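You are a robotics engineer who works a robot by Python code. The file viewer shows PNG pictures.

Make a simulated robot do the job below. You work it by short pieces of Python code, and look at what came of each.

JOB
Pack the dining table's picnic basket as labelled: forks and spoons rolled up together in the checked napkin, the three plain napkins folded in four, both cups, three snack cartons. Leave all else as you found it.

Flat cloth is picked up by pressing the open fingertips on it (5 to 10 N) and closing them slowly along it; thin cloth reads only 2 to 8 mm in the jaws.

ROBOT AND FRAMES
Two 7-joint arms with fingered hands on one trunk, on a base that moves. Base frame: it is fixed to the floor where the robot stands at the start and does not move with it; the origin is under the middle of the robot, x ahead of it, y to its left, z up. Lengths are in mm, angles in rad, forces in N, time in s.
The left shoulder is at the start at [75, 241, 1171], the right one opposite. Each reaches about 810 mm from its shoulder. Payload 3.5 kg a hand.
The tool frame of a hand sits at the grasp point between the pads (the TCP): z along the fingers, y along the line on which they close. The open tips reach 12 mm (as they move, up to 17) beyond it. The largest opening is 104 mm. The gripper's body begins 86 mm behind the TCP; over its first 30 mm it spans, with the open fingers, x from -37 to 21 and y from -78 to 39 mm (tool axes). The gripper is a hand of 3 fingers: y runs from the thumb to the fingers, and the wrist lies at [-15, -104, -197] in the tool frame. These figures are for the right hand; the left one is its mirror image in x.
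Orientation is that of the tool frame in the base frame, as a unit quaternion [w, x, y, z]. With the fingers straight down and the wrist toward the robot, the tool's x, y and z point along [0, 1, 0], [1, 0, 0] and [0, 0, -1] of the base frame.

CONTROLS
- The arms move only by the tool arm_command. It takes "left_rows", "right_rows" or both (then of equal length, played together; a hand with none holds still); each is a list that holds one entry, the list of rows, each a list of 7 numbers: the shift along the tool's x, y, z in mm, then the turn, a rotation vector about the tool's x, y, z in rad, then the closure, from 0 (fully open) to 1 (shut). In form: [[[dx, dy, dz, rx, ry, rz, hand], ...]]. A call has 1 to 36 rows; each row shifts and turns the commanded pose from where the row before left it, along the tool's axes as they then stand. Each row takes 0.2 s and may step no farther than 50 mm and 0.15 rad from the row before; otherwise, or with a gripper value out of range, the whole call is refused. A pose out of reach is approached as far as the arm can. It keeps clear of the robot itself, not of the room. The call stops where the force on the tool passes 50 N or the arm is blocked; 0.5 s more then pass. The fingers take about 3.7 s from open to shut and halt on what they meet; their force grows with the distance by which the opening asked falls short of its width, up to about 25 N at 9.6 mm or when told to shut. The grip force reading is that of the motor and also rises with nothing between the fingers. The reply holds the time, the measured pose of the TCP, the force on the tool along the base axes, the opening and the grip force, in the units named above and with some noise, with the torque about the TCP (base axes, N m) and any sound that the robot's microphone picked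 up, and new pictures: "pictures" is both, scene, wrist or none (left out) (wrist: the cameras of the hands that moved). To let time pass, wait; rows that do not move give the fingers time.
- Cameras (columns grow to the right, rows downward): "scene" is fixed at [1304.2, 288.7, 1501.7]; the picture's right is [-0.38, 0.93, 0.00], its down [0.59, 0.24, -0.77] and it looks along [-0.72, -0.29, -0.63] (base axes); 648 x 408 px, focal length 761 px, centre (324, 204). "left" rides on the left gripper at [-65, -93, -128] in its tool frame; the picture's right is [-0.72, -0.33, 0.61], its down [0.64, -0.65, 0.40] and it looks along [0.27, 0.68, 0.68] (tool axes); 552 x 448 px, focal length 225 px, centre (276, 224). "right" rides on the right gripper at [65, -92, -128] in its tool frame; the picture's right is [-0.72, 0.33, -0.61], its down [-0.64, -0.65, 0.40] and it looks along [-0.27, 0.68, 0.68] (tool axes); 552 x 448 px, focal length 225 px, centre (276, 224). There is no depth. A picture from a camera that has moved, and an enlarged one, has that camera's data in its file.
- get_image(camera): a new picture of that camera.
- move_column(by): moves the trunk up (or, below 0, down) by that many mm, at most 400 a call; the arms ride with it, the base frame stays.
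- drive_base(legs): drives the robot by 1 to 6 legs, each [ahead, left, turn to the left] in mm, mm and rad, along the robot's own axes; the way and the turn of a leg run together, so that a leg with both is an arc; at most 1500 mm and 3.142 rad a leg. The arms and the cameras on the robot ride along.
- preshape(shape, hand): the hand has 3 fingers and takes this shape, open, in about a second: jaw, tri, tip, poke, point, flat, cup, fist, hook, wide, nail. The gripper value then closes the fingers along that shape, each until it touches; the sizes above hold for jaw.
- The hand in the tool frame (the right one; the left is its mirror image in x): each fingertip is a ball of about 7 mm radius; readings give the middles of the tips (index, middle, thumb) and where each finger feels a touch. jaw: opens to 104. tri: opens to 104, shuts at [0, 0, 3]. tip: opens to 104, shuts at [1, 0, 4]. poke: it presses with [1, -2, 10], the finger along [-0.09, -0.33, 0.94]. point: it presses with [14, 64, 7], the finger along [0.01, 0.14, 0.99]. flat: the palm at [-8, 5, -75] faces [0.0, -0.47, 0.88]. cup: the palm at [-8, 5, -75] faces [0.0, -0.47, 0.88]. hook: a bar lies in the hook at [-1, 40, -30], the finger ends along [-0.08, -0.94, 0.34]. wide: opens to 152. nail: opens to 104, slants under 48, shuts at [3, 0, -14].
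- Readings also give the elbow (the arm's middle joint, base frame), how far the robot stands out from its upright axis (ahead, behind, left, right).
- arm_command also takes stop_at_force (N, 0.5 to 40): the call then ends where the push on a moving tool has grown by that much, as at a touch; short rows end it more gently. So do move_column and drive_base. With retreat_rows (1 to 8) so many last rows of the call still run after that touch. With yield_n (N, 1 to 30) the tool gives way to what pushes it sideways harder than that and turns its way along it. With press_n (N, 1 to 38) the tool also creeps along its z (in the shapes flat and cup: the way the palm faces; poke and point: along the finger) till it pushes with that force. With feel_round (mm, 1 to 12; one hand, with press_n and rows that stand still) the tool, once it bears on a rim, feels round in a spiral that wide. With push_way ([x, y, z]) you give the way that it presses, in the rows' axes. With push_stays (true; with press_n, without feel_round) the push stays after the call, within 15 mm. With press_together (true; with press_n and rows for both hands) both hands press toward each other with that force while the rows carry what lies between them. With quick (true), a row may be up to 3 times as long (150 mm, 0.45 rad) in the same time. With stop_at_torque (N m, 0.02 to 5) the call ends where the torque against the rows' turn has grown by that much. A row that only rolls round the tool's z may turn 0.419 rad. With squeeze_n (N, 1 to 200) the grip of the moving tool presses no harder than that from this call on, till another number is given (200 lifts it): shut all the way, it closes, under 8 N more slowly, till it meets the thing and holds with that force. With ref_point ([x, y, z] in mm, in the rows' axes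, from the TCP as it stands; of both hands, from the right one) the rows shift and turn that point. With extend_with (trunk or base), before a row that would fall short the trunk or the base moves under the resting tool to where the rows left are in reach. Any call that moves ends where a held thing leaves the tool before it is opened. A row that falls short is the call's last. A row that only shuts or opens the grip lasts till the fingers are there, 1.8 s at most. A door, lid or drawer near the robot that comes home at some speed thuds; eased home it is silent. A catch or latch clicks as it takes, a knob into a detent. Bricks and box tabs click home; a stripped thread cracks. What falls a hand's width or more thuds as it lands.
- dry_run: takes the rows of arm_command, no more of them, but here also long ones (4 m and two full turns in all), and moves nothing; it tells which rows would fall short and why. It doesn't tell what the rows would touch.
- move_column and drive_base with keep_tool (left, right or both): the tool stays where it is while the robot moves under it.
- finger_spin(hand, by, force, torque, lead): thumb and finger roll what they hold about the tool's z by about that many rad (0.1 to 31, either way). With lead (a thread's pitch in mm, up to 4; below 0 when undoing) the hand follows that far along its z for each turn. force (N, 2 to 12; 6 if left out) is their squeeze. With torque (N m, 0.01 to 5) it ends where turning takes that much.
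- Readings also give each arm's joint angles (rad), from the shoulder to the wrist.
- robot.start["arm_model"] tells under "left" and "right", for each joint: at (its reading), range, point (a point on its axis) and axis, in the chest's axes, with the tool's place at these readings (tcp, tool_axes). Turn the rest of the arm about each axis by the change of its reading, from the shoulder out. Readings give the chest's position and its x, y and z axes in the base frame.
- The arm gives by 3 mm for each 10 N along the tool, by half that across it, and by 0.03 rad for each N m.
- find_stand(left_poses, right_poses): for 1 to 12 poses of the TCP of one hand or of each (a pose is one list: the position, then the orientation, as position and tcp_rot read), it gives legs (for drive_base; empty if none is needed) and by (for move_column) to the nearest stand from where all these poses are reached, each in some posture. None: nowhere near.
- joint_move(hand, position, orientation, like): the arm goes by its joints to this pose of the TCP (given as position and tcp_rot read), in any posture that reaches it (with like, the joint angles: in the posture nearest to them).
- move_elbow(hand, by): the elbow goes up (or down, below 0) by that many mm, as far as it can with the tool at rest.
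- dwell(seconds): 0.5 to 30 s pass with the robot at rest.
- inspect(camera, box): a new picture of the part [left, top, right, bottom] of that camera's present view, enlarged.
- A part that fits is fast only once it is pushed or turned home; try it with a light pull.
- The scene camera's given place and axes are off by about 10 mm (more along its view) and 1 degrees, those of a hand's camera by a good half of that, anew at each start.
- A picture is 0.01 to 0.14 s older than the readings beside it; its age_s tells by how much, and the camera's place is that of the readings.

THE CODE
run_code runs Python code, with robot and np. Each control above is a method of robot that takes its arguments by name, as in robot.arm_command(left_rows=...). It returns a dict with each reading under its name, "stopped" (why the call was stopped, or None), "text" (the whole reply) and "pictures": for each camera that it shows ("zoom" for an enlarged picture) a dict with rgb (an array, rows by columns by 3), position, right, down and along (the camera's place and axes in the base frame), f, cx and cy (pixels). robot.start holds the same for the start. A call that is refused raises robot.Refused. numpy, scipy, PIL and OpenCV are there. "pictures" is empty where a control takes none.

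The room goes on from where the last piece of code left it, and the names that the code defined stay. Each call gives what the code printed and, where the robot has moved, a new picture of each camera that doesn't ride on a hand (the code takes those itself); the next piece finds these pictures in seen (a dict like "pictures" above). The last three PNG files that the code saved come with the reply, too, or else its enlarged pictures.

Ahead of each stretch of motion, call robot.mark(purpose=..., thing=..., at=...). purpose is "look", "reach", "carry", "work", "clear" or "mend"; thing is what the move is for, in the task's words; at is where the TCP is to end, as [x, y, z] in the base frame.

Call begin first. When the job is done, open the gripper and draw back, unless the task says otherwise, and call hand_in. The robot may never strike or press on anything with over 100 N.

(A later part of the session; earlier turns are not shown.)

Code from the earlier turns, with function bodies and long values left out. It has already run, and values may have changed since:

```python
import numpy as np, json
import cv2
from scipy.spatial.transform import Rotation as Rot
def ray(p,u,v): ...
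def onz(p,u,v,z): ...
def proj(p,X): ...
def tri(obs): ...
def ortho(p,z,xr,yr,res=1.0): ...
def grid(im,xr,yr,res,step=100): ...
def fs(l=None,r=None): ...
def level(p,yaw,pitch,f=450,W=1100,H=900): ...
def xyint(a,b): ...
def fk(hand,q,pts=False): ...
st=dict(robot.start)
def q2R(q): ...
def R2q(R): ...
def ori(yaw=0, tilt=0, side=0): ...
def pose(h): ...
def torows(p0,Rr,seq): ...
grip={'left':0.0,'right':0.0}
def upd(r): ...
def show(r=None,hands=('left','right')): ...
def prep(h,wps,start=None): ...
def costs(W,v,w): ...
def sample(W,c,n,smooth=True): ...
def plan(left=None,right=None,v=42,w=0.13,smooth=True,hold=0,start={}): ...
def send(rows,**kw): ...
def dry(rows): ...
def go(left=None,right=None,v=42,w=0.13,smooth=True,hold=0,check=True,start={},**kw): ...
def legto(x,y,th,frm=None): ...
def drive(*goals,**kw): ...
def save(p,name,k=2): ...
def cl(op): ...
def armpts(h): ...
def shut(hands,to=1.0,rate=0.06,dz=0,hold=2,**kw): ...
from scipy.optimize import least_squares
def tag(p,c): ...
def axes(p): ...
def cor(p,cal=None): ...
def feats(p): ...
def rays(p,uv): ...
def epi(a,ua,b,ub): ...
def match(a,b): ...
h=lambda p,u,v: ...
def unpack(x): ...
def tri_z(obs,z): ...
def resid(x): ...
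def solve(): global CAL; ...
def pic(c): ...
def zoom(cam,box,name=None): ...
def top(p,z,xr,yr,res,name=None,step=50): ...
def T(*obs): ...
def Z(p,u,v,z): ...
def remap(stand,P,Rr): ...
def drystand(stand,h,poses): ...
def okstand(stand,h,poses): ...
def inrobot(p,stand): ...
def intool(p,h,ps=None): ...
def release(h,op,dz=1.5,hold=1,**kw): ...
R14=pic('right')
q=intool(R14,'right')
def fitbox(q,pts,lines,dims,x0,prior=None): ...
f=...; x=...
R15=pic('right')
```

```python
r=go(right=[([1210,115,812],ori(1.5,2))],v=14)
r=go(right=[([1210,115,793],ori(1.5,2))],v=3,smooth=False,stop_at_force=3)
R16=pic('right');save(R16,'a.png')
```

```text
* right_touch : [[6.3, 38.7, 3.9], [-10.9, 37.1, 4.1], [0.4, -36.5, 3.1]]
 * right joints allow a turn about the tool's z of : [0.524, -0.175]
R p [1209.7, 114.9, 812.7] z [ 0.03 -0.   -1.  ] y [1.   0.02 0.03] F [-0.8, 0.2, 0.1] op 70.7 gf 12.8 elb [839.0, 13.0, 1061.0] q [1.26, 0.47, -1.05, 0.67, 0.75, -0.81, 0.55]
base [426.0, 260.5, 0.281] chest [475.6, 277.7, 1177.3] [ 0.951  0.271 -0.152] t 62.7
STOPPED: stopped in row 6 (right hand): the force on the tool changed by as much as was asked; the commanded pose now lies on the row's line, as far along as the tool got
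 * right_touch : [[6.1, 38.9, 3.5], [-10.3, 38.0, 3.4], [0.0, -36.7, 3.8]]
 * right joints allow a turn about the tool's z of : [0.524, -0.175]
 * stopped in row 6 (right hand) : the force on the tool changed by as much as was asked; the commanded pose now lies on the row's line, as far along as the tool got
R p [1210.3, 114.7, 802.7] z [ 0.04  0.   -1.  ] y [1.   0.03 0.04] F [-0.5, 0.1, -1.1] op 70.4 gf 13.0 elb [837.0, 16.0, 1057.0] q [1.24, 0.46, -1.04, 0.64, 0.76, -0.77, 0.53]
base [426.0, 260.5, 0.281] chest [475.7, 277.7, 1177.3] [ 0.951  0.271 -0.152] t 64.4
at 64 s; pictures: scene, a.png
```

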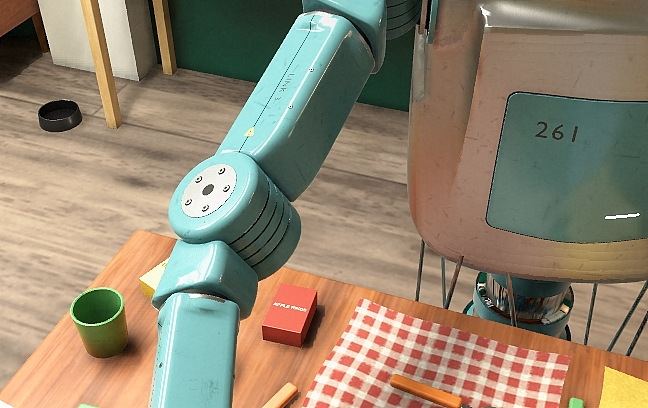

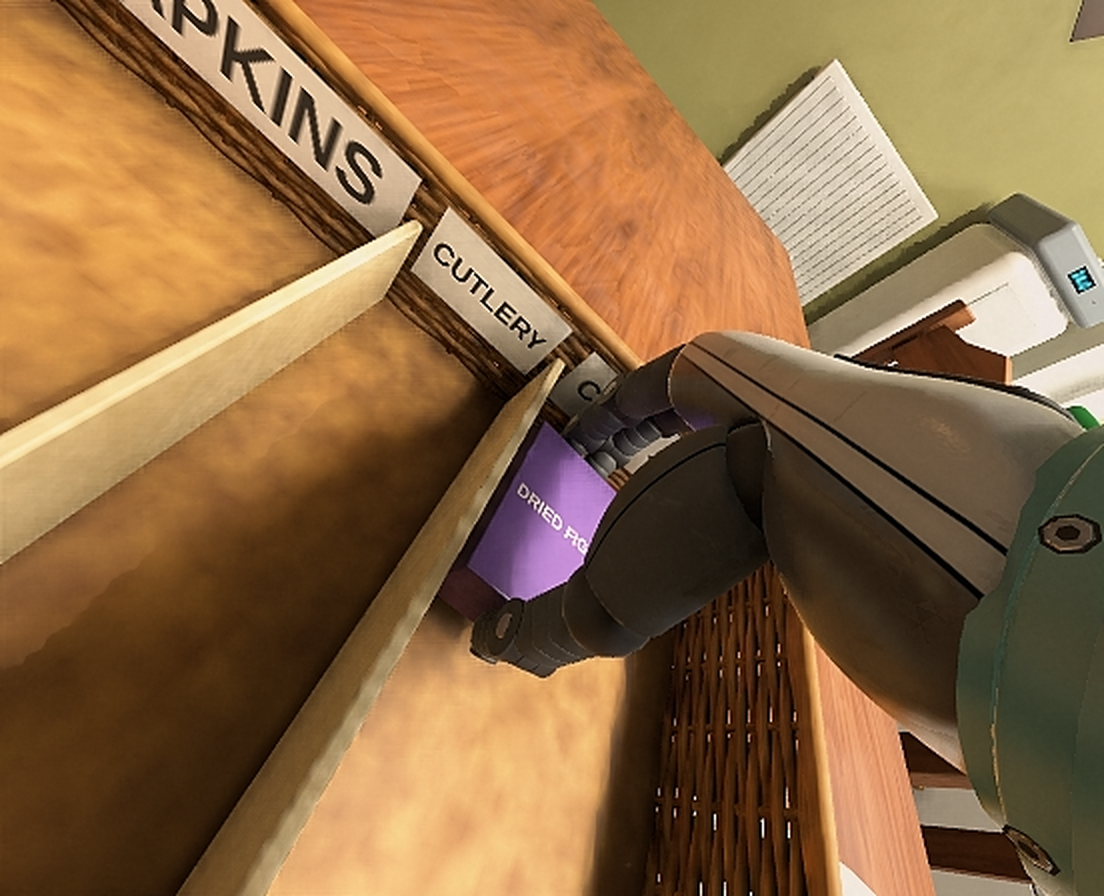

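```python
robot.mark(purpose='clear',thing='purple snack carton',at=[1205,112,890])
release('right',84,dz=0)
for yw in (40,55,70,90):
    print(yw,dry(plan(right=[([1208,113,875],ori(1.5,2),cl(84)),([1000,20,930],ori(yw*.6,0)),([813,-77.5,900],ori(yw,0),cl(88)),([813,-77.5,822],ori(yw,0))]))[:160])
```

```text
* left_mean force : [1.13, -0.1, -0.59]
 * right_mean force : [-0.86, 0.36, -0.55]
 * right_touch : [None, [-10.8, 68.6, -37.7], None]
 * right joints allow a turn about the tool's z of : [0.524, -0.175]
R p [1210.0, 114.5, 803.1] z [ 0.03  0.   -1.  ] y [1.   0.03 0.03] F [-2.2, 0.4, 0.0] op 84.0 gf 0.1 elb [838.0, 18.0, 1058.0] q [1.25, 0.45, -1.04, 0.63, 0.76, -0.78, 0.52]
base [426.0, 260.5, 0.281] chest [475.4, 277.6, 1177.4] [ 0.951  0.271 -0.151] t 65.7
40 every row is in reach
55 every row is in reach
70 every row is in reach
90 every row is in reach
at 66 s; pictures: scene
```

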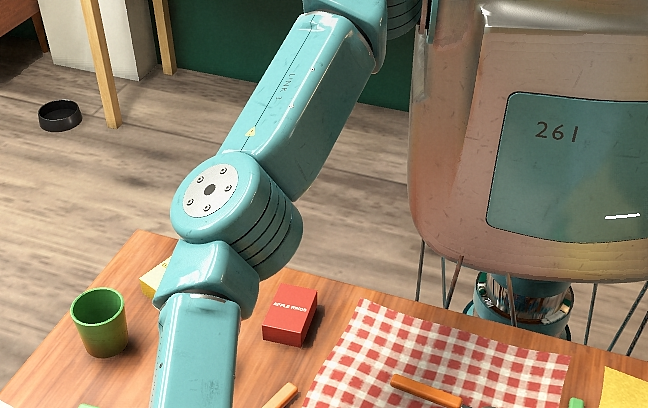

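```python
go(right=[([1207,114,815],ori(1.5,2),cl(82)),([1203,113,880],ori(1.5,2),cl(82))])
R17=pic('right');save(R17,'b.png')
robot.mark(purpose='reach',thing='orange cup',at=[813,-77.5,822])
go(right=[([1000,20,920],ori(35,0)),([813,-77.5,880],ori(55,0),cl(88))])
R18=pic('right');L18=pic('left')
top(R18,835.5,(740,900),(-250,0),0.3,'a.png',20);
```

```text
* right joints allow a turn about the tool's z of : [0.873, -0.698]
R p [1202.3, 112.2, 879.8] z [ 0.03  0.   -1.  ] y [1.   0.03 0.03] F [0.2, -0.1, -0.3] op 81.6 gf 0.0 elb [838.0, -23.0, 1078.0] q [1.29, 0.59, -1.01, 0.95, 0.74, -1.02, 0.6]
base [426.0, 260.5, 0.281] chest [475.6, 277.7, 1177.3] [ 0.951  0.271 -0.152] t 66.6
 * right joints allow a turn about the tool's z of : [0.349, -3.142]
R p [813.4, -77.6, 878.0] z [ 0.01  0.   -1.  ] y [0.57 0.82 0.01] F [0.6, -0.1, -0.3] op 87.0 gf 0.1 elb [551.0, -244.0, 1242.0] q [1.08, 2.05, -1.57, 2.18, 2.2, -0.45, -1.1]
base [426.0, 260.5, 0.281] chest [475.5, 277.7, 1177.7] [ 0.951  0.271 -0.151] t 69.6
at 70 s; pictures: scene, b.png, a.png
```

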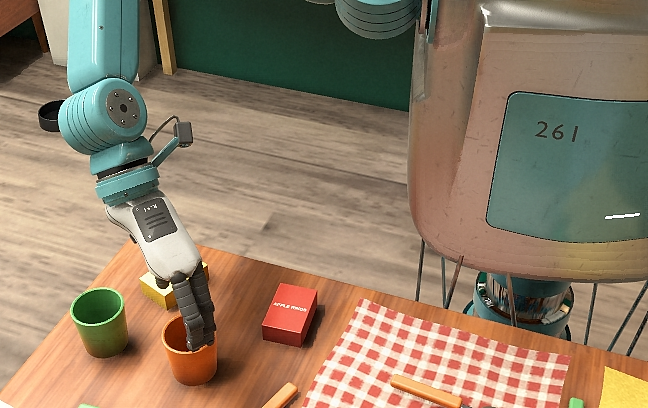

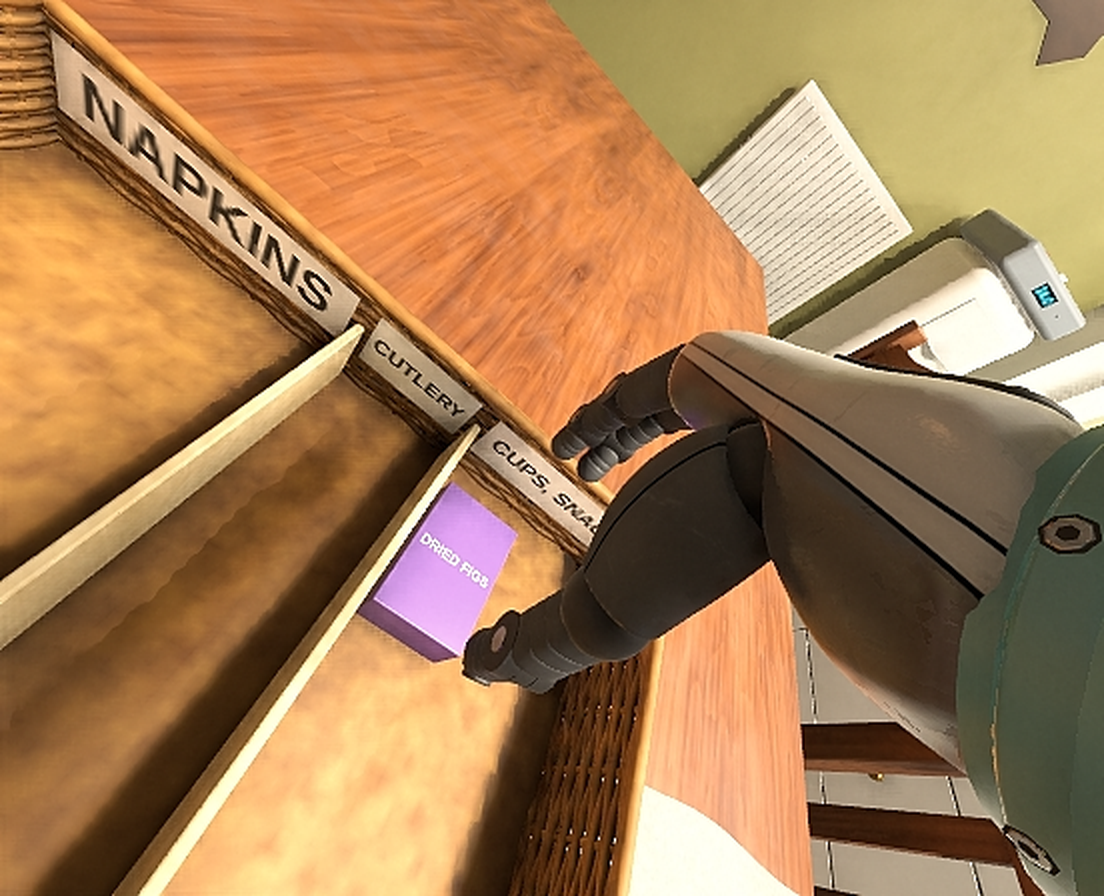

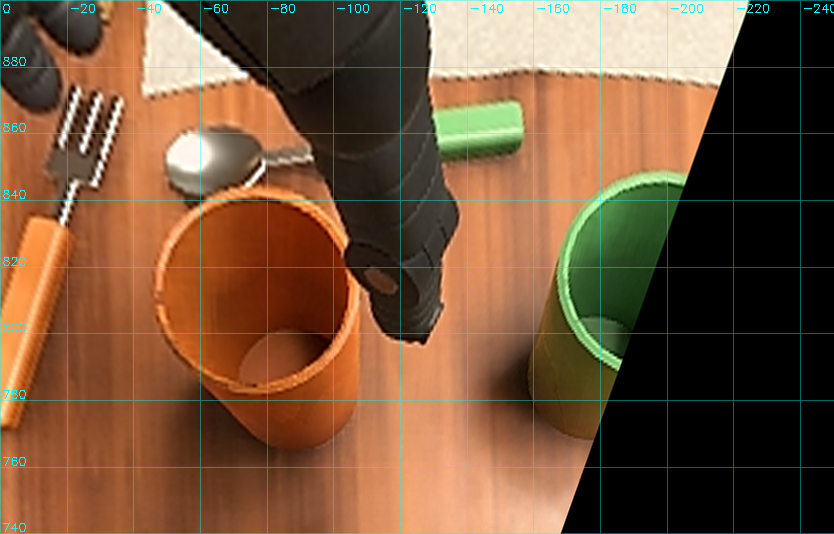

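```python
Q=ori(55,0);P=np.array([813,-77,820])+Q[:,0]*1.5
go(right=[(P,Q,cl(80))],v=25)
r=shut(['right'],cl(46),squeeze_n=11)
print(dry(plan(right=[([815,-75,900],Q),([1000,10,930],ori(30)),([1208,51,925],ori(1.5,0)),([1208,51,823],ori(1.5,0))])))
```

```text
* right joints allow a turn about the tool's z of : [0.175, -3.142]
R p [812.0, -75.6, 819.3] z [-0. -0. -1.] y [ 0.57  0.82 -0.  ] F [-0.3, -0.5, 0.3] op 81.9 gf 0.1 elb [582.0, -248.0, 1213.0] q [1.09, 1.91, -1.74, 2.1, 2.2, -0.32, -1.19]
base [426.0, 260.5, 0.281] chest [475.4, 277.7, 1177.7] [ 0.951  0.271 -0.151] t 71.0
 * left_mean force : [0.95, 0.13, -0.63]
 * right_mean force : [-0.53, -0.34, 0.48]
 * right_touch : [[5.4, 31.6, 4.0], [-9.1, 28.9, 3.5], [0.2, -27.3, 2.1]]
 * right joints allow a turn about the tool's z of : [0.175, -3.142]
R p [812.1, -75.7, 819.4] z [ 0. -0. -1.] y [ 0.57  0.82 -0.  ] F [-0.6, -0.2, 0.4] op 52.4 gf 11.2 elb [582.0, -248.0, 1214.0] q [1.09, 1.91, -1.74, 2.1, 2.2, -0.32, -1.19]
base [426.0, 260.5, 0.281] chest [475.5, 277.7, 1177.7] [ 0.951  0.271 -0.151] t 74.2
right tips [[5.7, 34.8, 3.7], [-10.9, 34.4, 3.9], [-0.1, -31.1, 2.7]]
every row is in reach
at 74 s; pictures: scene
```

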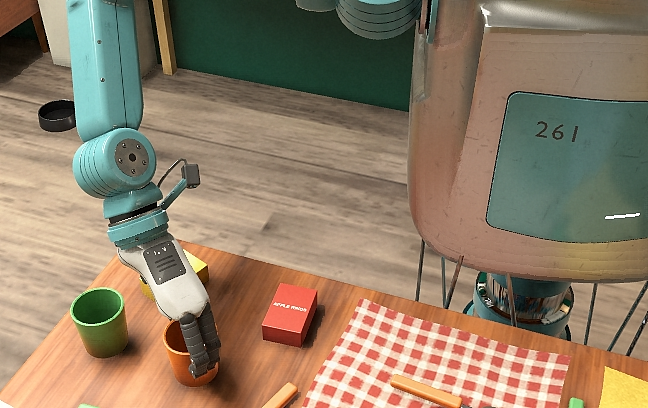

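```python
robot.mark(purpose='carry',thing='orange cup',at=[1208,52,825])
grip['right']=cl(42)
go(right=[([820,-73,905],Q),([1000,10,930],ori(28)),([1208,52,915],ori(1.5,0)),([1208,52,875],ori(1.5,0))],squeeze_n=13)
R19=pic('right');save(R19,'a.png')
```

```text
* right_touch : [[5.8, 29.9, 4.3], [-8.2, 28.0, 3.6], [-0.4, -27.5, 2.6]]
 * right joints allow a turn about the tool's z of : [0.873, -0.349]
R p [1207.7, 52.7, 874.0] z [-0.01 -0.   -1.  ] y [ 1.    0.03 -0.01] F [0.0, 0.0, 0.5] op 50.3 gf 13.0 elb [834.0, -34.0, 1077.0] q [1.26, 0.62, -0.86, 0.82, 0.8, -1.0, 0.36]
base [426.0, 260.5, 0.281] chest [475.5, 277.7, 1177.6] [ 0.951  0.271 -0.151] t 77.7
at 78 s; pictures: scene, a.png
```

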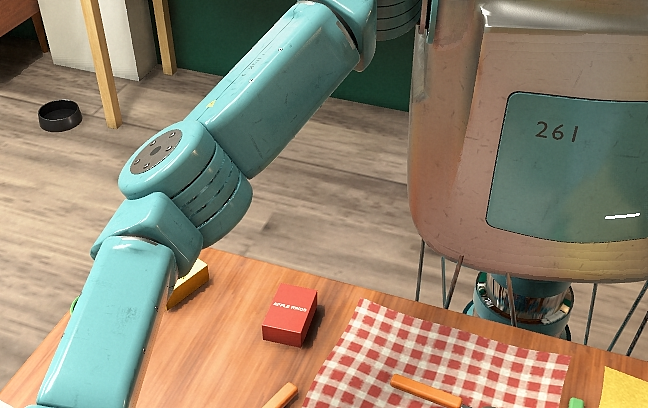

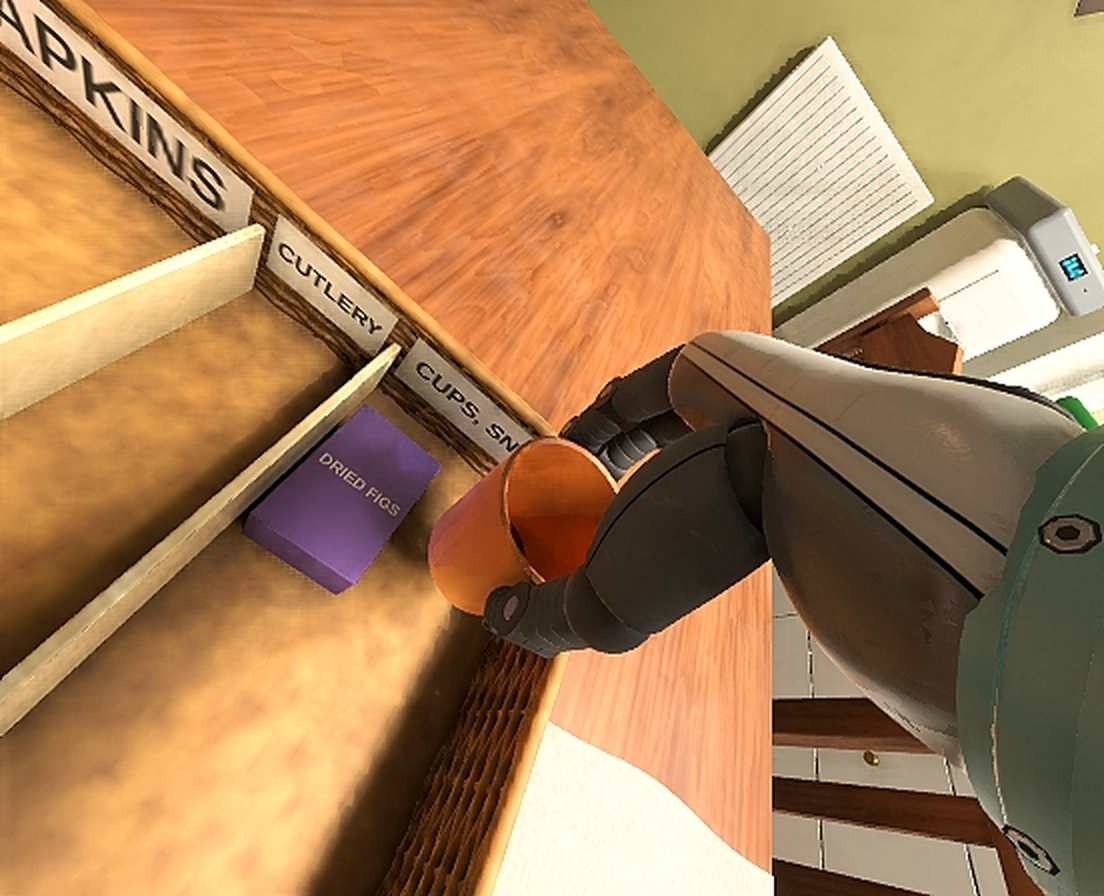

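```python
zq=zoom('right',[200,200,330,320]);q=intool(zq,'right')
im=zq['rgb'].copy();im=cv2.resize(im,None,fx=2,fy=2,interpolation=cv2.INTER_CUBIC)
def circ(q,c,r,col,Rr=np.eye(3)):
    t=np.linspace(0,2*np.pi,60);P=np.array(c)+np.c_[r*np.cos(t),r*np.sin(t),0*t]@Rr.T
    cv2.polylines(im,[(proj(q,P)*2).astype(np.int32)],True,col,1,cv2.LINE_AA)
circ(q,(-2,1,-16),30.5,(0,255,255));circ(q,(-2,1,50),25,(0,255,0))
save(im,'a.png',1)
print(st['right_fingertips'],[Z(R19,u/2,v/2,804) for u,v in((352,583),(443,466),(248,512))])
```

```text
[[6.2, 34.3, 3.9], [-11.3, 32.1, 3.4], [-0.5, -33.2, 2.5]] [array([1174.7,   89.4,  804. ]), array([1248.8,   89.3,  804. ]), array([1174. ,  138.5,  804. ])]
at 78 s; pictures: a.png
```

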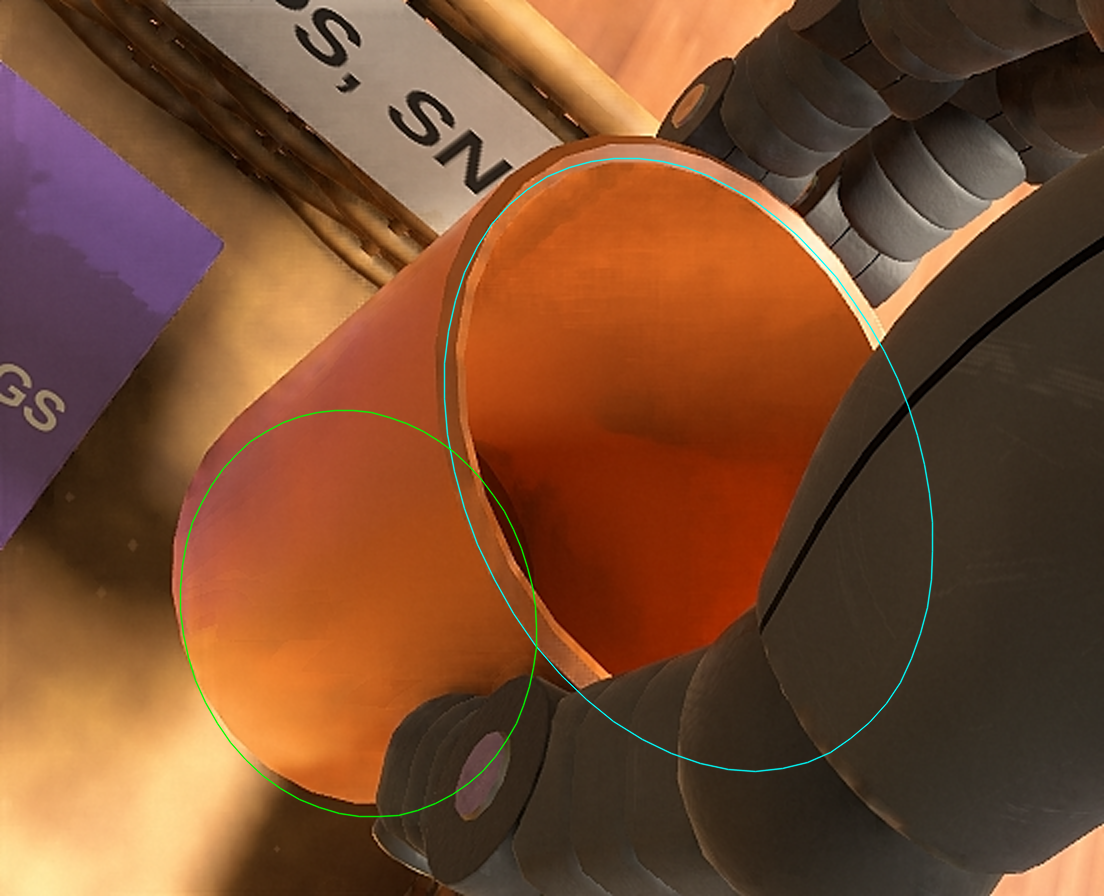

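```python
r=go(right=[([1208,53,835],ori(1.5,0))],v=14,squeeze_n=7)
r=go(right=[([1208,53,818],ori(1.5,0))],v=3,smooth=False,stop_at_force=3)
R20=pic('right');save(R20,'a.png')
```

```text
* right_touch : [[5.1, 29.7, 2.7], [-8.6, 28.0, 4.3], [-0.7, -27.8, 2.5]]
 * right joints allow a turn about the tool's z of : [0.698, -0.349]
R p [1207.7, 53.1, 834.3] z [ 0.  0. -1.] y [1.   0.03 0.  ] F [0.0, 0.1, -0.1] op 51.3 gf 7.0 elb [831.0, -24.0, 1062.0] q [1.21, 0.58, -0.86, 0.74, 0.79, -0.9, 0.34]
base [426.0, 260.5, 0.281] chest [475.6, 277.7, 1177.5] [ 0.951  0.271 -0.151] t 79.2
STOPPED: stopped in row 6 (right hand): the force on the tool changed by as much as was asked; the commanded pose now lies on the row's line, as far along as the tool got
 * right_touch : [[4.9, 30.1, 3.0], [-9.2, 28.4, 4.4], [0.5, -27.7, 2.9]]
 * right joints allow a turn about the tool's z of : [0.698, -0.349]
 * stopped in row 6 (right hand) : the force on the tool changed by as much as was asked; the commanded pose now lies on the row's line, as far along as the tool got
R p [1208.0, 53.1, 824.1] z [ 0.  0. -1.] y [1.   0.03 0.  ] F [-0.4, 0.1, 1.4] op 51.7 gf 7.1 elb [832.0, -18.0, 1060.0] q [1.21, 0.56, -0.85, 0.7, 0.79, -0.87, 0.33]
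base [426.0, 260.5, 0.281] chest [475.4, 277.8, 1177.5] [ 0.951  0.271 -0.151] t 81.0
at 81 s; pictures: scene, a.png
```

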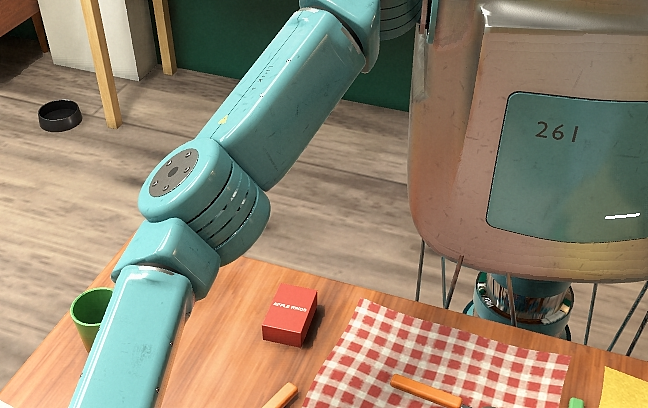

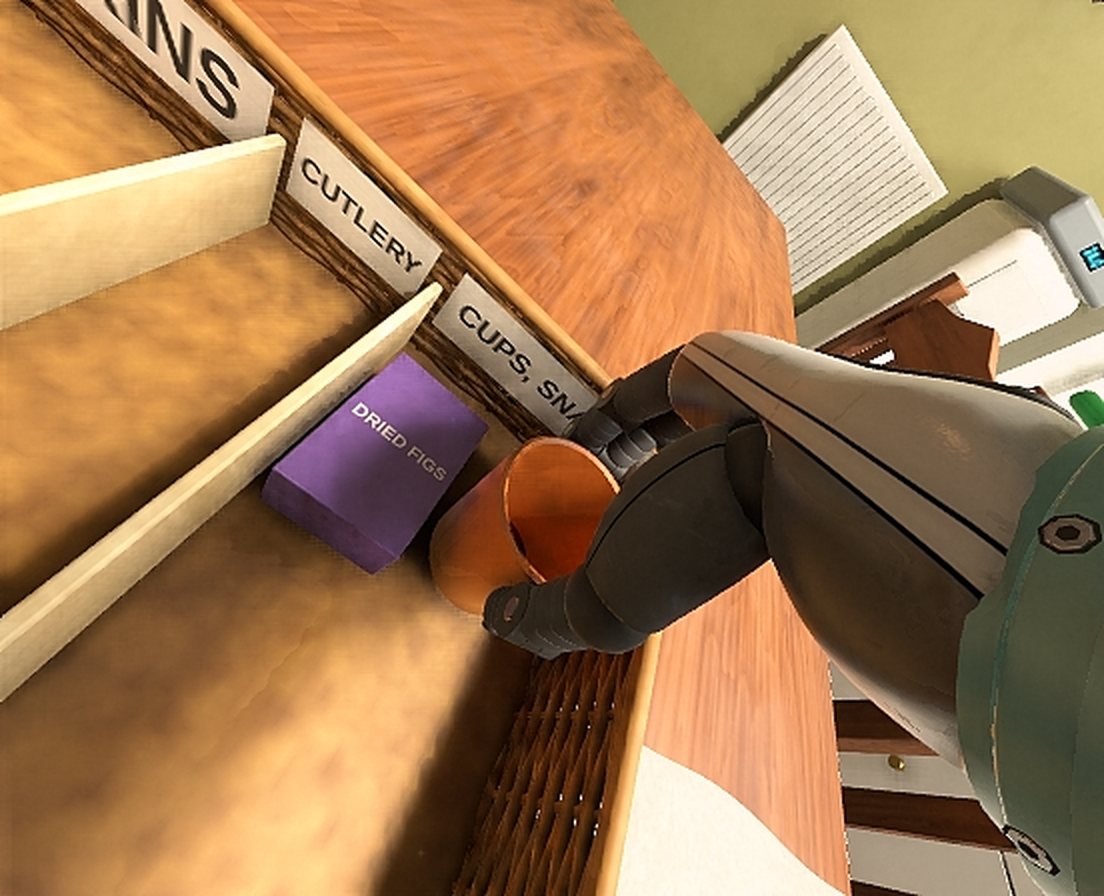

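```python
robot.mark(purpose='clear',thing='orange cup',at=[1200,55,890])
release('right',74,dz=0)
go(right=[([1207,53,865],ori(1.5,0),cl(74)),([1190,55,895],ori(3,0),cl(74))])
zq=zoom('right',[170,210,330,350]);save(zq,'a.png')
top(zq,840,(1160,1260),(0,100),0.14,'b.png',10);
```

```text
* left_mean force : [0.87, 0.07, -0.37]
 * right_mean force : [-0.27, 0.15, 1.02]
 * right joints allow a turn about the tool's z of : [0.698, -0.349]
R p [1208.0, 52.9, 823.9] z [ 0.  0. -1.] y [1.   0.03 0.  ] F [-0.1, 0.1, 0.5] op 74.5 gf 0.0 elb [832.0, -19.0, 1059.0] q [1.21, 0.56, -0.85, 0.7, 0.79, -0.87, 0.33]
base [426.0, 260.5, 0.281] chest [475.5, 277.7, 1177.5] [ 0.951  0.271 -0.151] t 82.3
 * right joints allow a turn about the tool's z of : [1.047, -0.698]
R p [1189.2, 55.1, 894.2] z [-0.   -0.01 -1.  ] y [ 1.    0.05 -0.  ] F [0.4, 0.3, -0.6] op 74.5 gf 0.1 elb [823.0, -59.0, 1073.0] q [1.22, 0.7, -0.83, 1.04, 0.77, -1.1, 0.44]
base [426.0, 260.5, 0.281] chest [475.6, 277.8, 1177.5] [ 0.951  0.271 -0.152] t 83.2
at 83 s; pictures: scene, a.png, b.png
```

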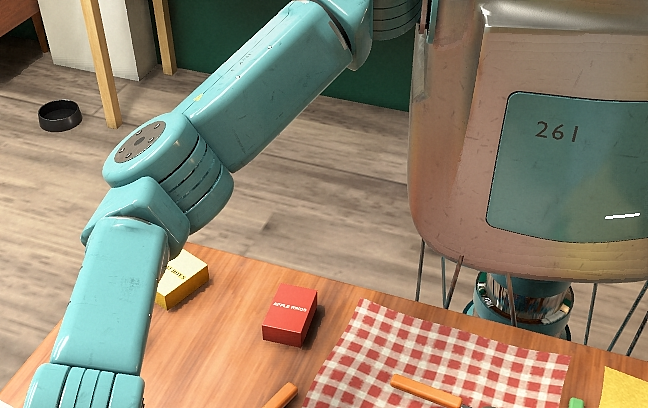

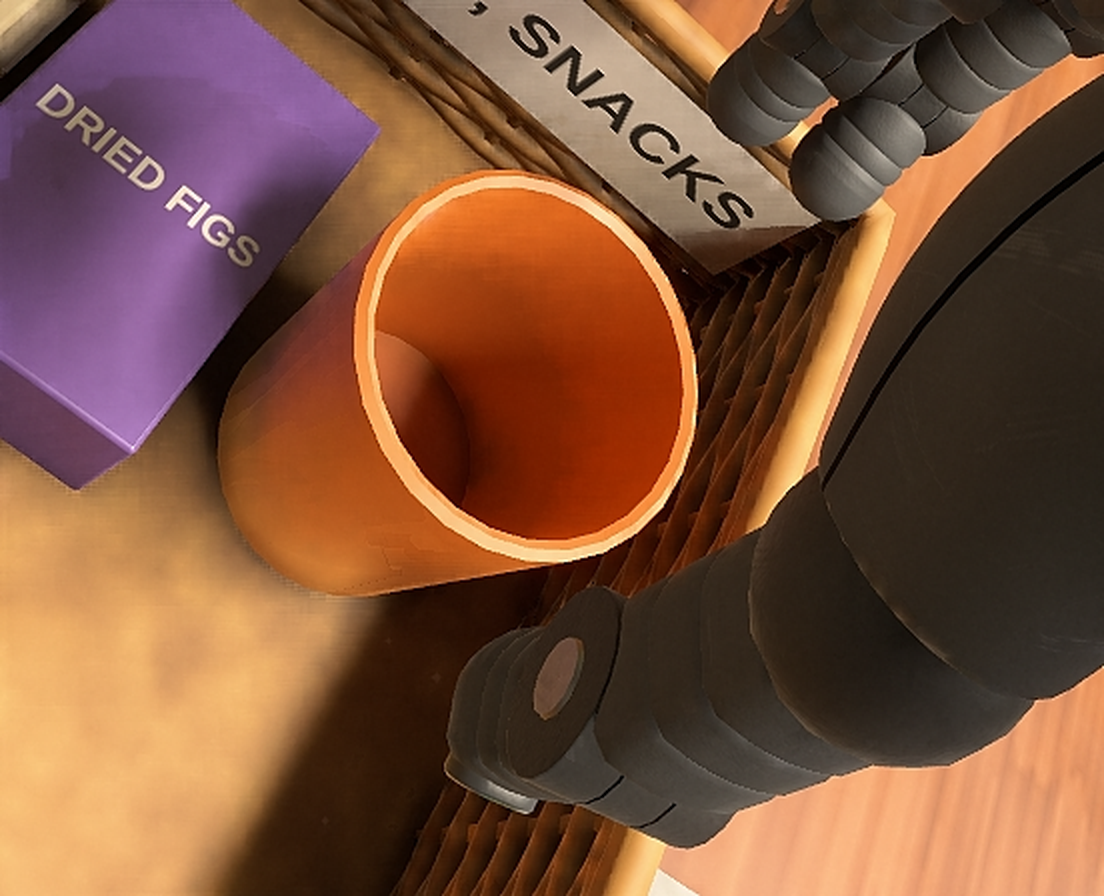

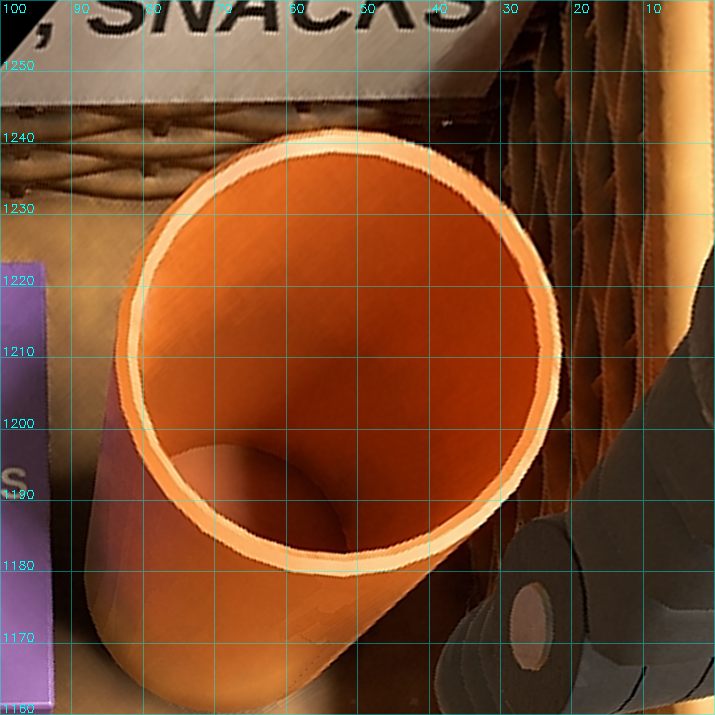

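```python
robot.mark(purpose='reach',thing='red snack carton',at=[699,0,788])
Q=ori(95,0);P=np.array([700,-0.5,788])+Q[:,0]*1.5
wp=[([980,20,900],ori(45,0)),([800,0,880],ori(85,0)),(P+[0,0,50],Q,cl(72))]
print(dry(plan(right=wp+[(P,Q)])))
go(right=wp)
R21=pic('right')
top(R21,798.5,(620,800),(-220,80),0.3,'a.png',20);
```

```text
every row is in reach
 * right joints allow a turn about the tool's z of : [0.524, -2.443]
R p [699.6, -1.3, 837.1] z [ 0.  0. -1.] y [-0.09  1.    0.  ] F [0.2, 0.3, 0.4] op 73.1 gf 0.1 elb [608.0, -237.0, 1251.0] q [0.62, 1.94, -1.41, 2.4, 2.18, -0.42, -1.65]
base [426.0, 260.5, 0.281] chest [475.5, 277.7, 1177.6] [ 0.951  0.271 -0.151] t 86.9
at 87 s; pictures: scene, a.png
```

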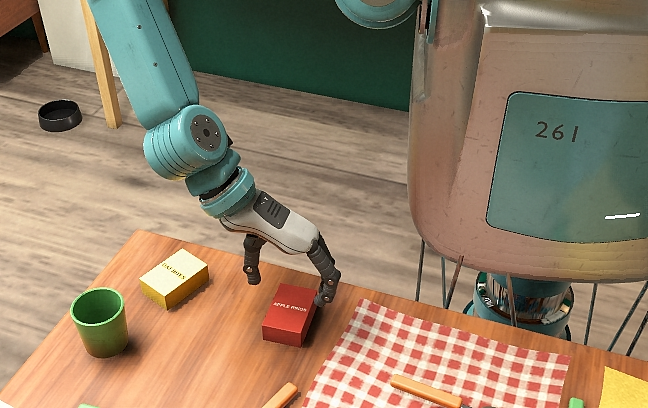

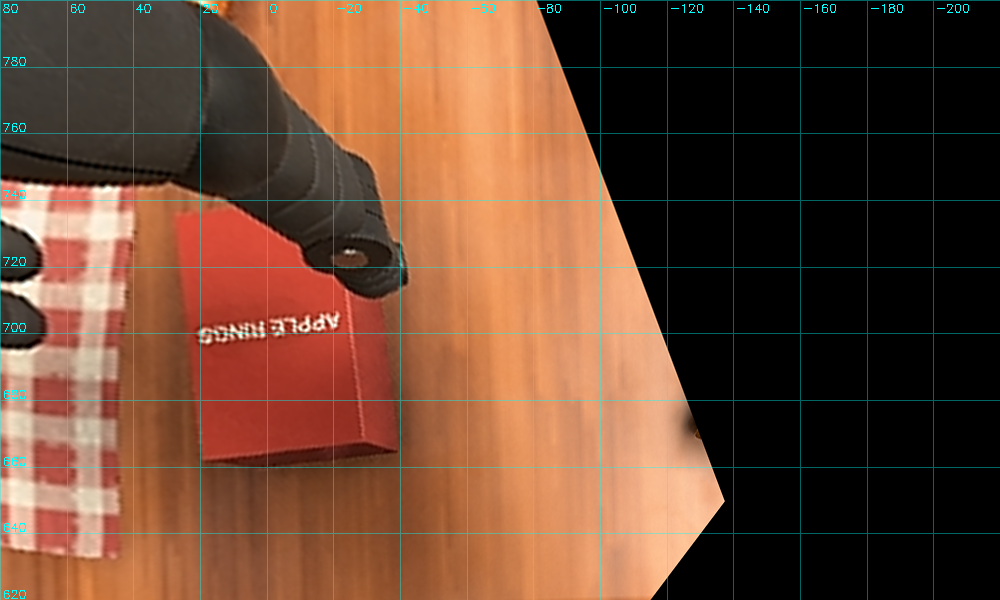

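```python
Q=ori(95.6,0);P=np.array([701.5,-1,787])+Q[:,0]*1.0
go(right=[(P,Q,cl(66))],v=25)
r=shut(['right'],cl(36),squeeze_n=11,hold=1)
if 42<st['right_opening']<52:
    robot.mark(purpose='carry',thing='red snack carton',at=[1130,101,792])
    go(right=[(P+[10,0,90],Q),([900,40,900],ori(60,0)),([1130,101,890],ori(1.5,0)),([1130,101,850],ori(1.5,0))])
R22=pic('right');save(R22,'a.png')
```

```text
* right joints allow a turn about the tool's z of : [1.047, -2.967]
R p [700.3, -0.8, 786.9] z [-0.  0. -1.] y [-0.1  1.   0. ] F [0.0, 0.3, 0.8] op 67.0 gf 0.1 elb [631.0, -241.0, 1209.0] q [0.57, 1.78, -1.46, 2.28, 2.12, -0.35, -1.66]
base [426.0, 260.5, 0.281] chest [475.5, 277.7, 1177.6] [ 0.951  0.271 -0.151] t 88.5
 * left_mean force : [0.67, -0.42, -0.37]
 * right_mean force : [0.14, 0.14, 0.83]
 * right_touch : [[5.9, 25.1, 3.2], [-10.5, 26.6, 3.1], [-0.1, -24.5, 2.8]]
 * right joints allow a turn about the tool's z of : [1.047, -2.967]
R p [700.2, -0.9, 786.8] z [-0.  0. -1.] y [-0.1  1.   0. ] F [0.1, -0.2, 0.9] op 45.6 gf 10.8 elb [631.0, -241.0, 1209.0] q [0.57, 1.78, -1.46, 2.28, 2.12, -0.35, -1.66]
base [426.0, 260.5, 0.281] chest [475.5, 277.7, 1177.6] [ 0.951  0.271 -0.151] t 90.2
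right tips [[6.0, 30.4, 3.8], [-10.8, 30.7, 3.9], [0.5, -29.6, 4.0]]
 * right_touch : [[6.8, 24.9, 4.1], [-10.5, 25.0, 3.1], [1.0, -23.5, 2.3]]
 * right joints allow a turn about the tool's z of : [1.396, -1.222]
R p [1130.0, 101.5, 851.1] z [-0.  0. -1.] y [ 1.    0.03 -0.  ] F [0.2, -0.5, -0.3] op 44.9 gf 11.1 elb [792.0, -67.0, 1020.0] q [0.95, 0.69, -0.69, 1.38, 0.56, -1.22, 0.66]
base [426.0, 260.5, 0.281] chest [475.6, 277.7, 1177.6] [ 0.951  0.271 -0.151] t 94.2
at 94 s; pictures: scene, a.png
```

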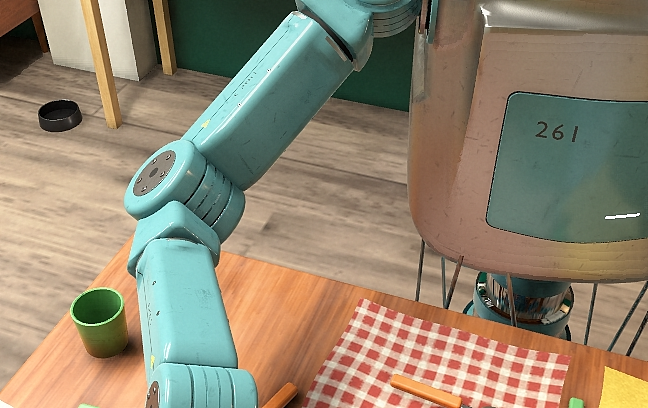

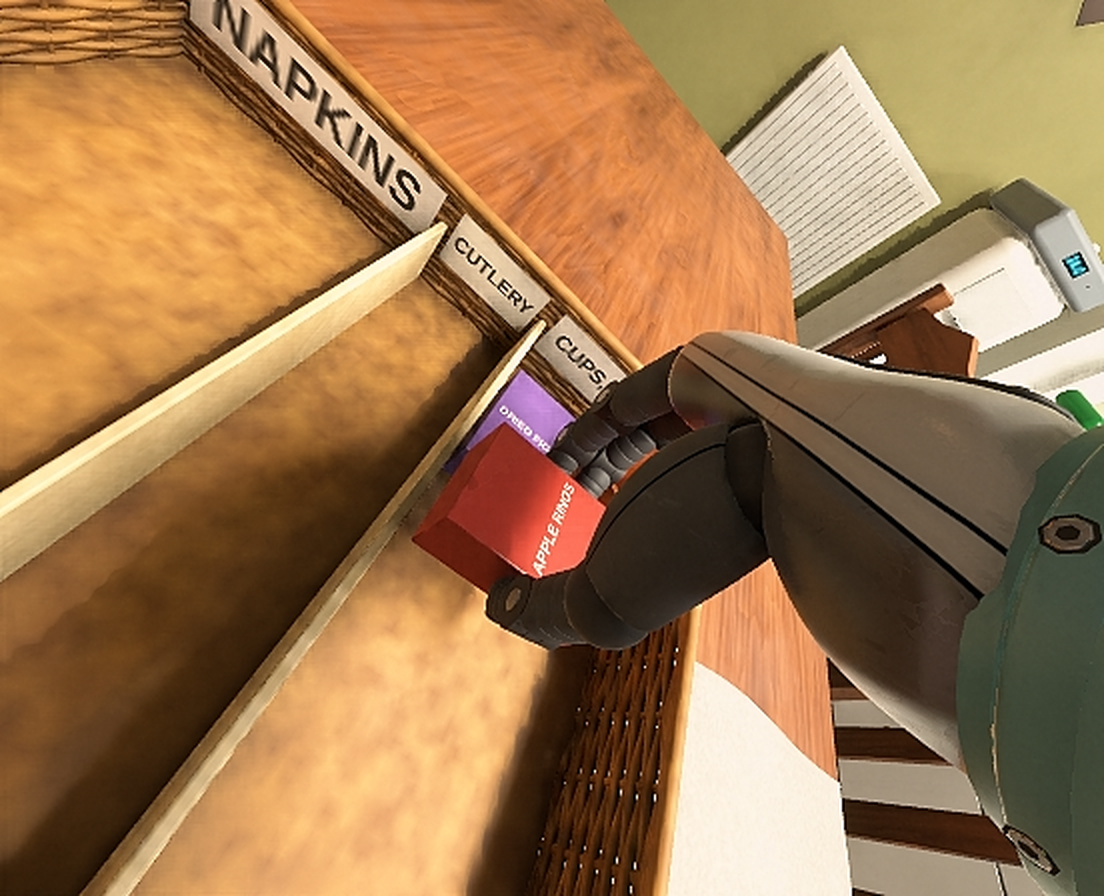

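```python
q=intool(R22,'right')
x,f=fitbox(q,[((1,1,-1),(507/2,423/2)),((1,-1,-1),(447/2,514/2)),((1,-1,1),(413/2,539/2))],
  [((1,1,-1),(-1,1,-1),(605/2,505/2)),((1,-1,-1),(-1,-1,-1),(528/2,574/2))],(74,49,29),[0,1,4,0,0,0],np.array([10,1,10,.1,.3,.05]))
print(x[:3].round(1),np.degrees(x[3:]).round(1),f.round(1))
def lower(h,P,Q,fast=10,over=6,F=3,**kw):
    P=np.array(P,float)
    r=go(**{h:[(P+[0,0,fast],Q)]},v=14,**kw)
    if r['stopped']: return r
    return go(**{h:[(P-[0,0,over],Q)]},v=3,smooth=False,stop_at_force=F)
if abs(x[0])<4 and abs(x[4])<0.1:
    r=lower('right',[1130,100,792],ori(1.5,0))
    if st['right_position'][2]<797:
        robot.mark(purpose='clear',thing='red snack carton',at=[1126,100,880])
        release('right',54,dz=0)
        go(right=[([1130,100,830],ori(1.5,0)),([1120,98,880],ori(3,0),cl(60))])
R23=pic('right');save(R23,'a.png')
```

```text
[-1.7  1.4  7.7] [ 0.8 -1.7  1. ] [ 0.3 -0.5  0.  -0.3 -0.2  0.7 -0.  -0.3 -0.2  0.4  0.4  0.1 -0.1  0.3]
 * right_touch : [[6.6, 24.6, 3.7], [-11.1, 33.5, 1.7], [1.6, -25.1, 2.4]]
 * right joints allow a turn about the tool's z of : [1.396, -1.222]
R p [1129.9, 100.2, 803.1] z [ 0.01 -0.   -1.  ] y [1.   0.03 0.01] F [-1.2, 0.3, 2.4] op 44.9 gf 11.1 elb [783.0, -60.0, 1003.0] q [0.88, 0.65, -0.7, 1.3, 0.5, -1.09, 0.67]
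base [426.0, 260.5, 0.281] chest [475.1, 277.7, 1177.7] [ 0.951  0.271 -0.151] t 95.8
STOPPED: stopped in row 3 (right hand): the force on the tool changed by as much as was asked; the commanded pose now lies on the row's line, as far along as the tool got
 * right_touch : [[6.0, 24.0, 3.9], [-10.2, 31.4, 1.7], [1.2, -24.9, 2.6]]
 * right joints allow a turn about the tool's z of : [1.396, -1.222]
 * stopped in row 3 (right hand) : the force on the tool changed by as much as was asked; the commanded pose now lies on the row's line, as far along as the tool got
R p [1130.1, 100.3, 802.5] z [ 0.01 -0.01 -1.  ] y [1.   0.03 0.01] F [-0.2, -0.9, 2.1] op 44.9 gf 10.6 elb [783.0, -59.0, 1002.0] q [0.88, 0.65, -0.7, 1.3, 0.49, -1.09, 0.68]
base [426.0, 260.5, 0.281] chest [475.2, 277.8, 1177.6] [ 0.951  0.271 -0.151] t 96.8
at 97 s; pictures: scene, a.png
```

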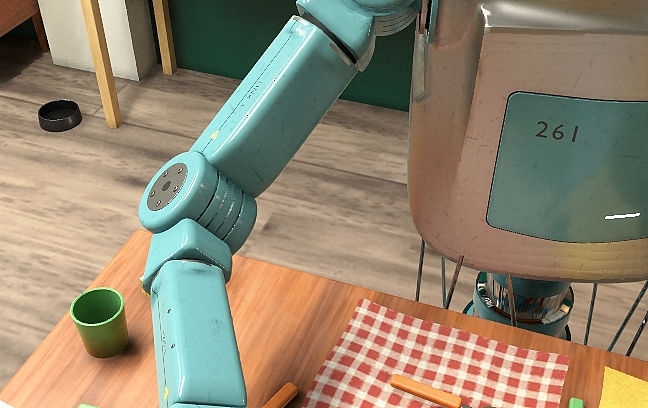

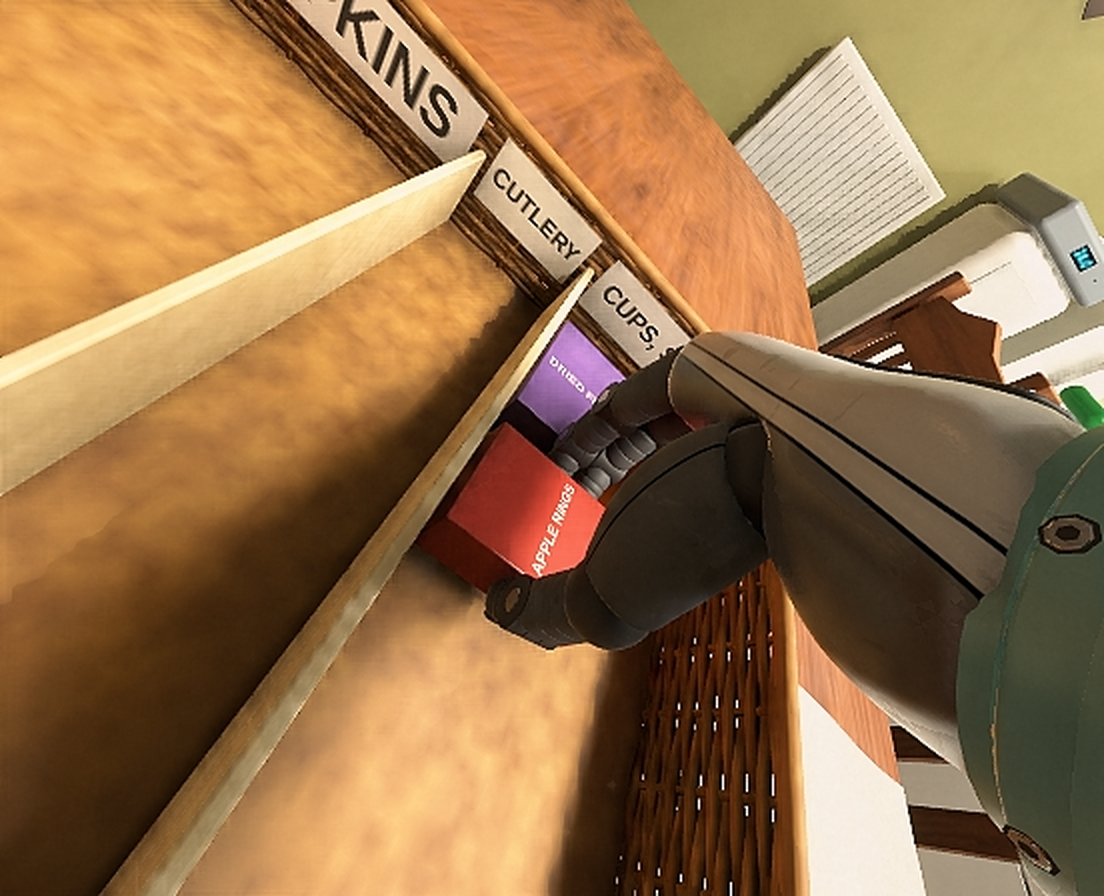

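```python
r=go(right=[([1123,100,802],ori(1.5,0)),([1120,100,793],ori(1.5,0))],v=3.5,smooth=False,stop_at_force=3.5)
if st['right_position'][2]<799.5:
    robot.mark(purpose='clear',thing='red snack carton',at=[1110,95,880])
    release('right',54,dz=0)
    go(right=[([1120,100,830],ori(1.5,0)),([1110,95,880],ori(3,0),cl(60))])
R23=pic('right');save(R23,'a.png')
```

```text
STOPPED: stopped in row 5 (right hand): the force on the tool changed by as much as was asked; the commanded pose now lies on the row's line, as far along as the tool got
 * right_touch : [[5.3, 25.0, 4.0], [-10.2, 25.0, 4.2], [0.0, -23.4, 2.4]]
 * right joints allow a turn about the tool's z of : [1.396, -1.222]
 * stopped in row 5 (right hand) : the force on the tool changed by as much as was asked; the commanded pose now lies on the row's line, as far along as the tool got
R p [1121.5, 100.2, 796.5] z [-0.01  0.   -1.  ] y [ 1.    0.02 -0.01] F [0.0, 0.2, 1.4] op 44.2 gf 10.8 elb [779.0, -63.0, 999.0] q [0.86, 0.66, -0.7, 1.32, 0.5, -1.1, 0.69]
base [426.0, 260.5, 0.281] chest [475.4, 277.7, 1177.6] [ 0.951  0.271 -0.151] t 98.6
 * left_mean force : [0.69, -0.64, -0.15]
 * right_mean force : [0.16, 0.11, 0.75]
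 * right joints allow a turn about the tool's z of : [1.396, -1.222]
R p [1121.4, 100.1, 796.1] z [-0.01  0.   -1.  ] y [ 1.    0.02 -0.01] F [0.0, 0.2, 0.1] op 54.1 gf 0.1 elb [779.0, -63.0, 999.0] q [0.86, 0.66, -0.7, 1.32, 0.5, -1.1, 0.69]
base [426.0, 260.5, 0.281] chest [475.4, 277.7, 1177.6] [ 0.951  0.271 -0.151] t 99.7
 * right joints allow a turn about the tool's z of : [1.745, -1.396]
R p [1109.8, 94.1, 880.5] z [-0.  0. -1.] y [ 1.    0.05 -0.  ] F [-0.4, 0.2, -0.4] op 60.9 gf 0.0 elb [783.0, -88.0, 1024.0] q [0.92, 0.76, -0.63, 1.54, 0.6, -1.3, 0.66]
base [426.0, 260.5, 0.281] chest [475.4, 277.7, 1177.6] [ 0.951  0.271 -0.151] t 101.1
at 101 s; pictures: scene, a.png
```

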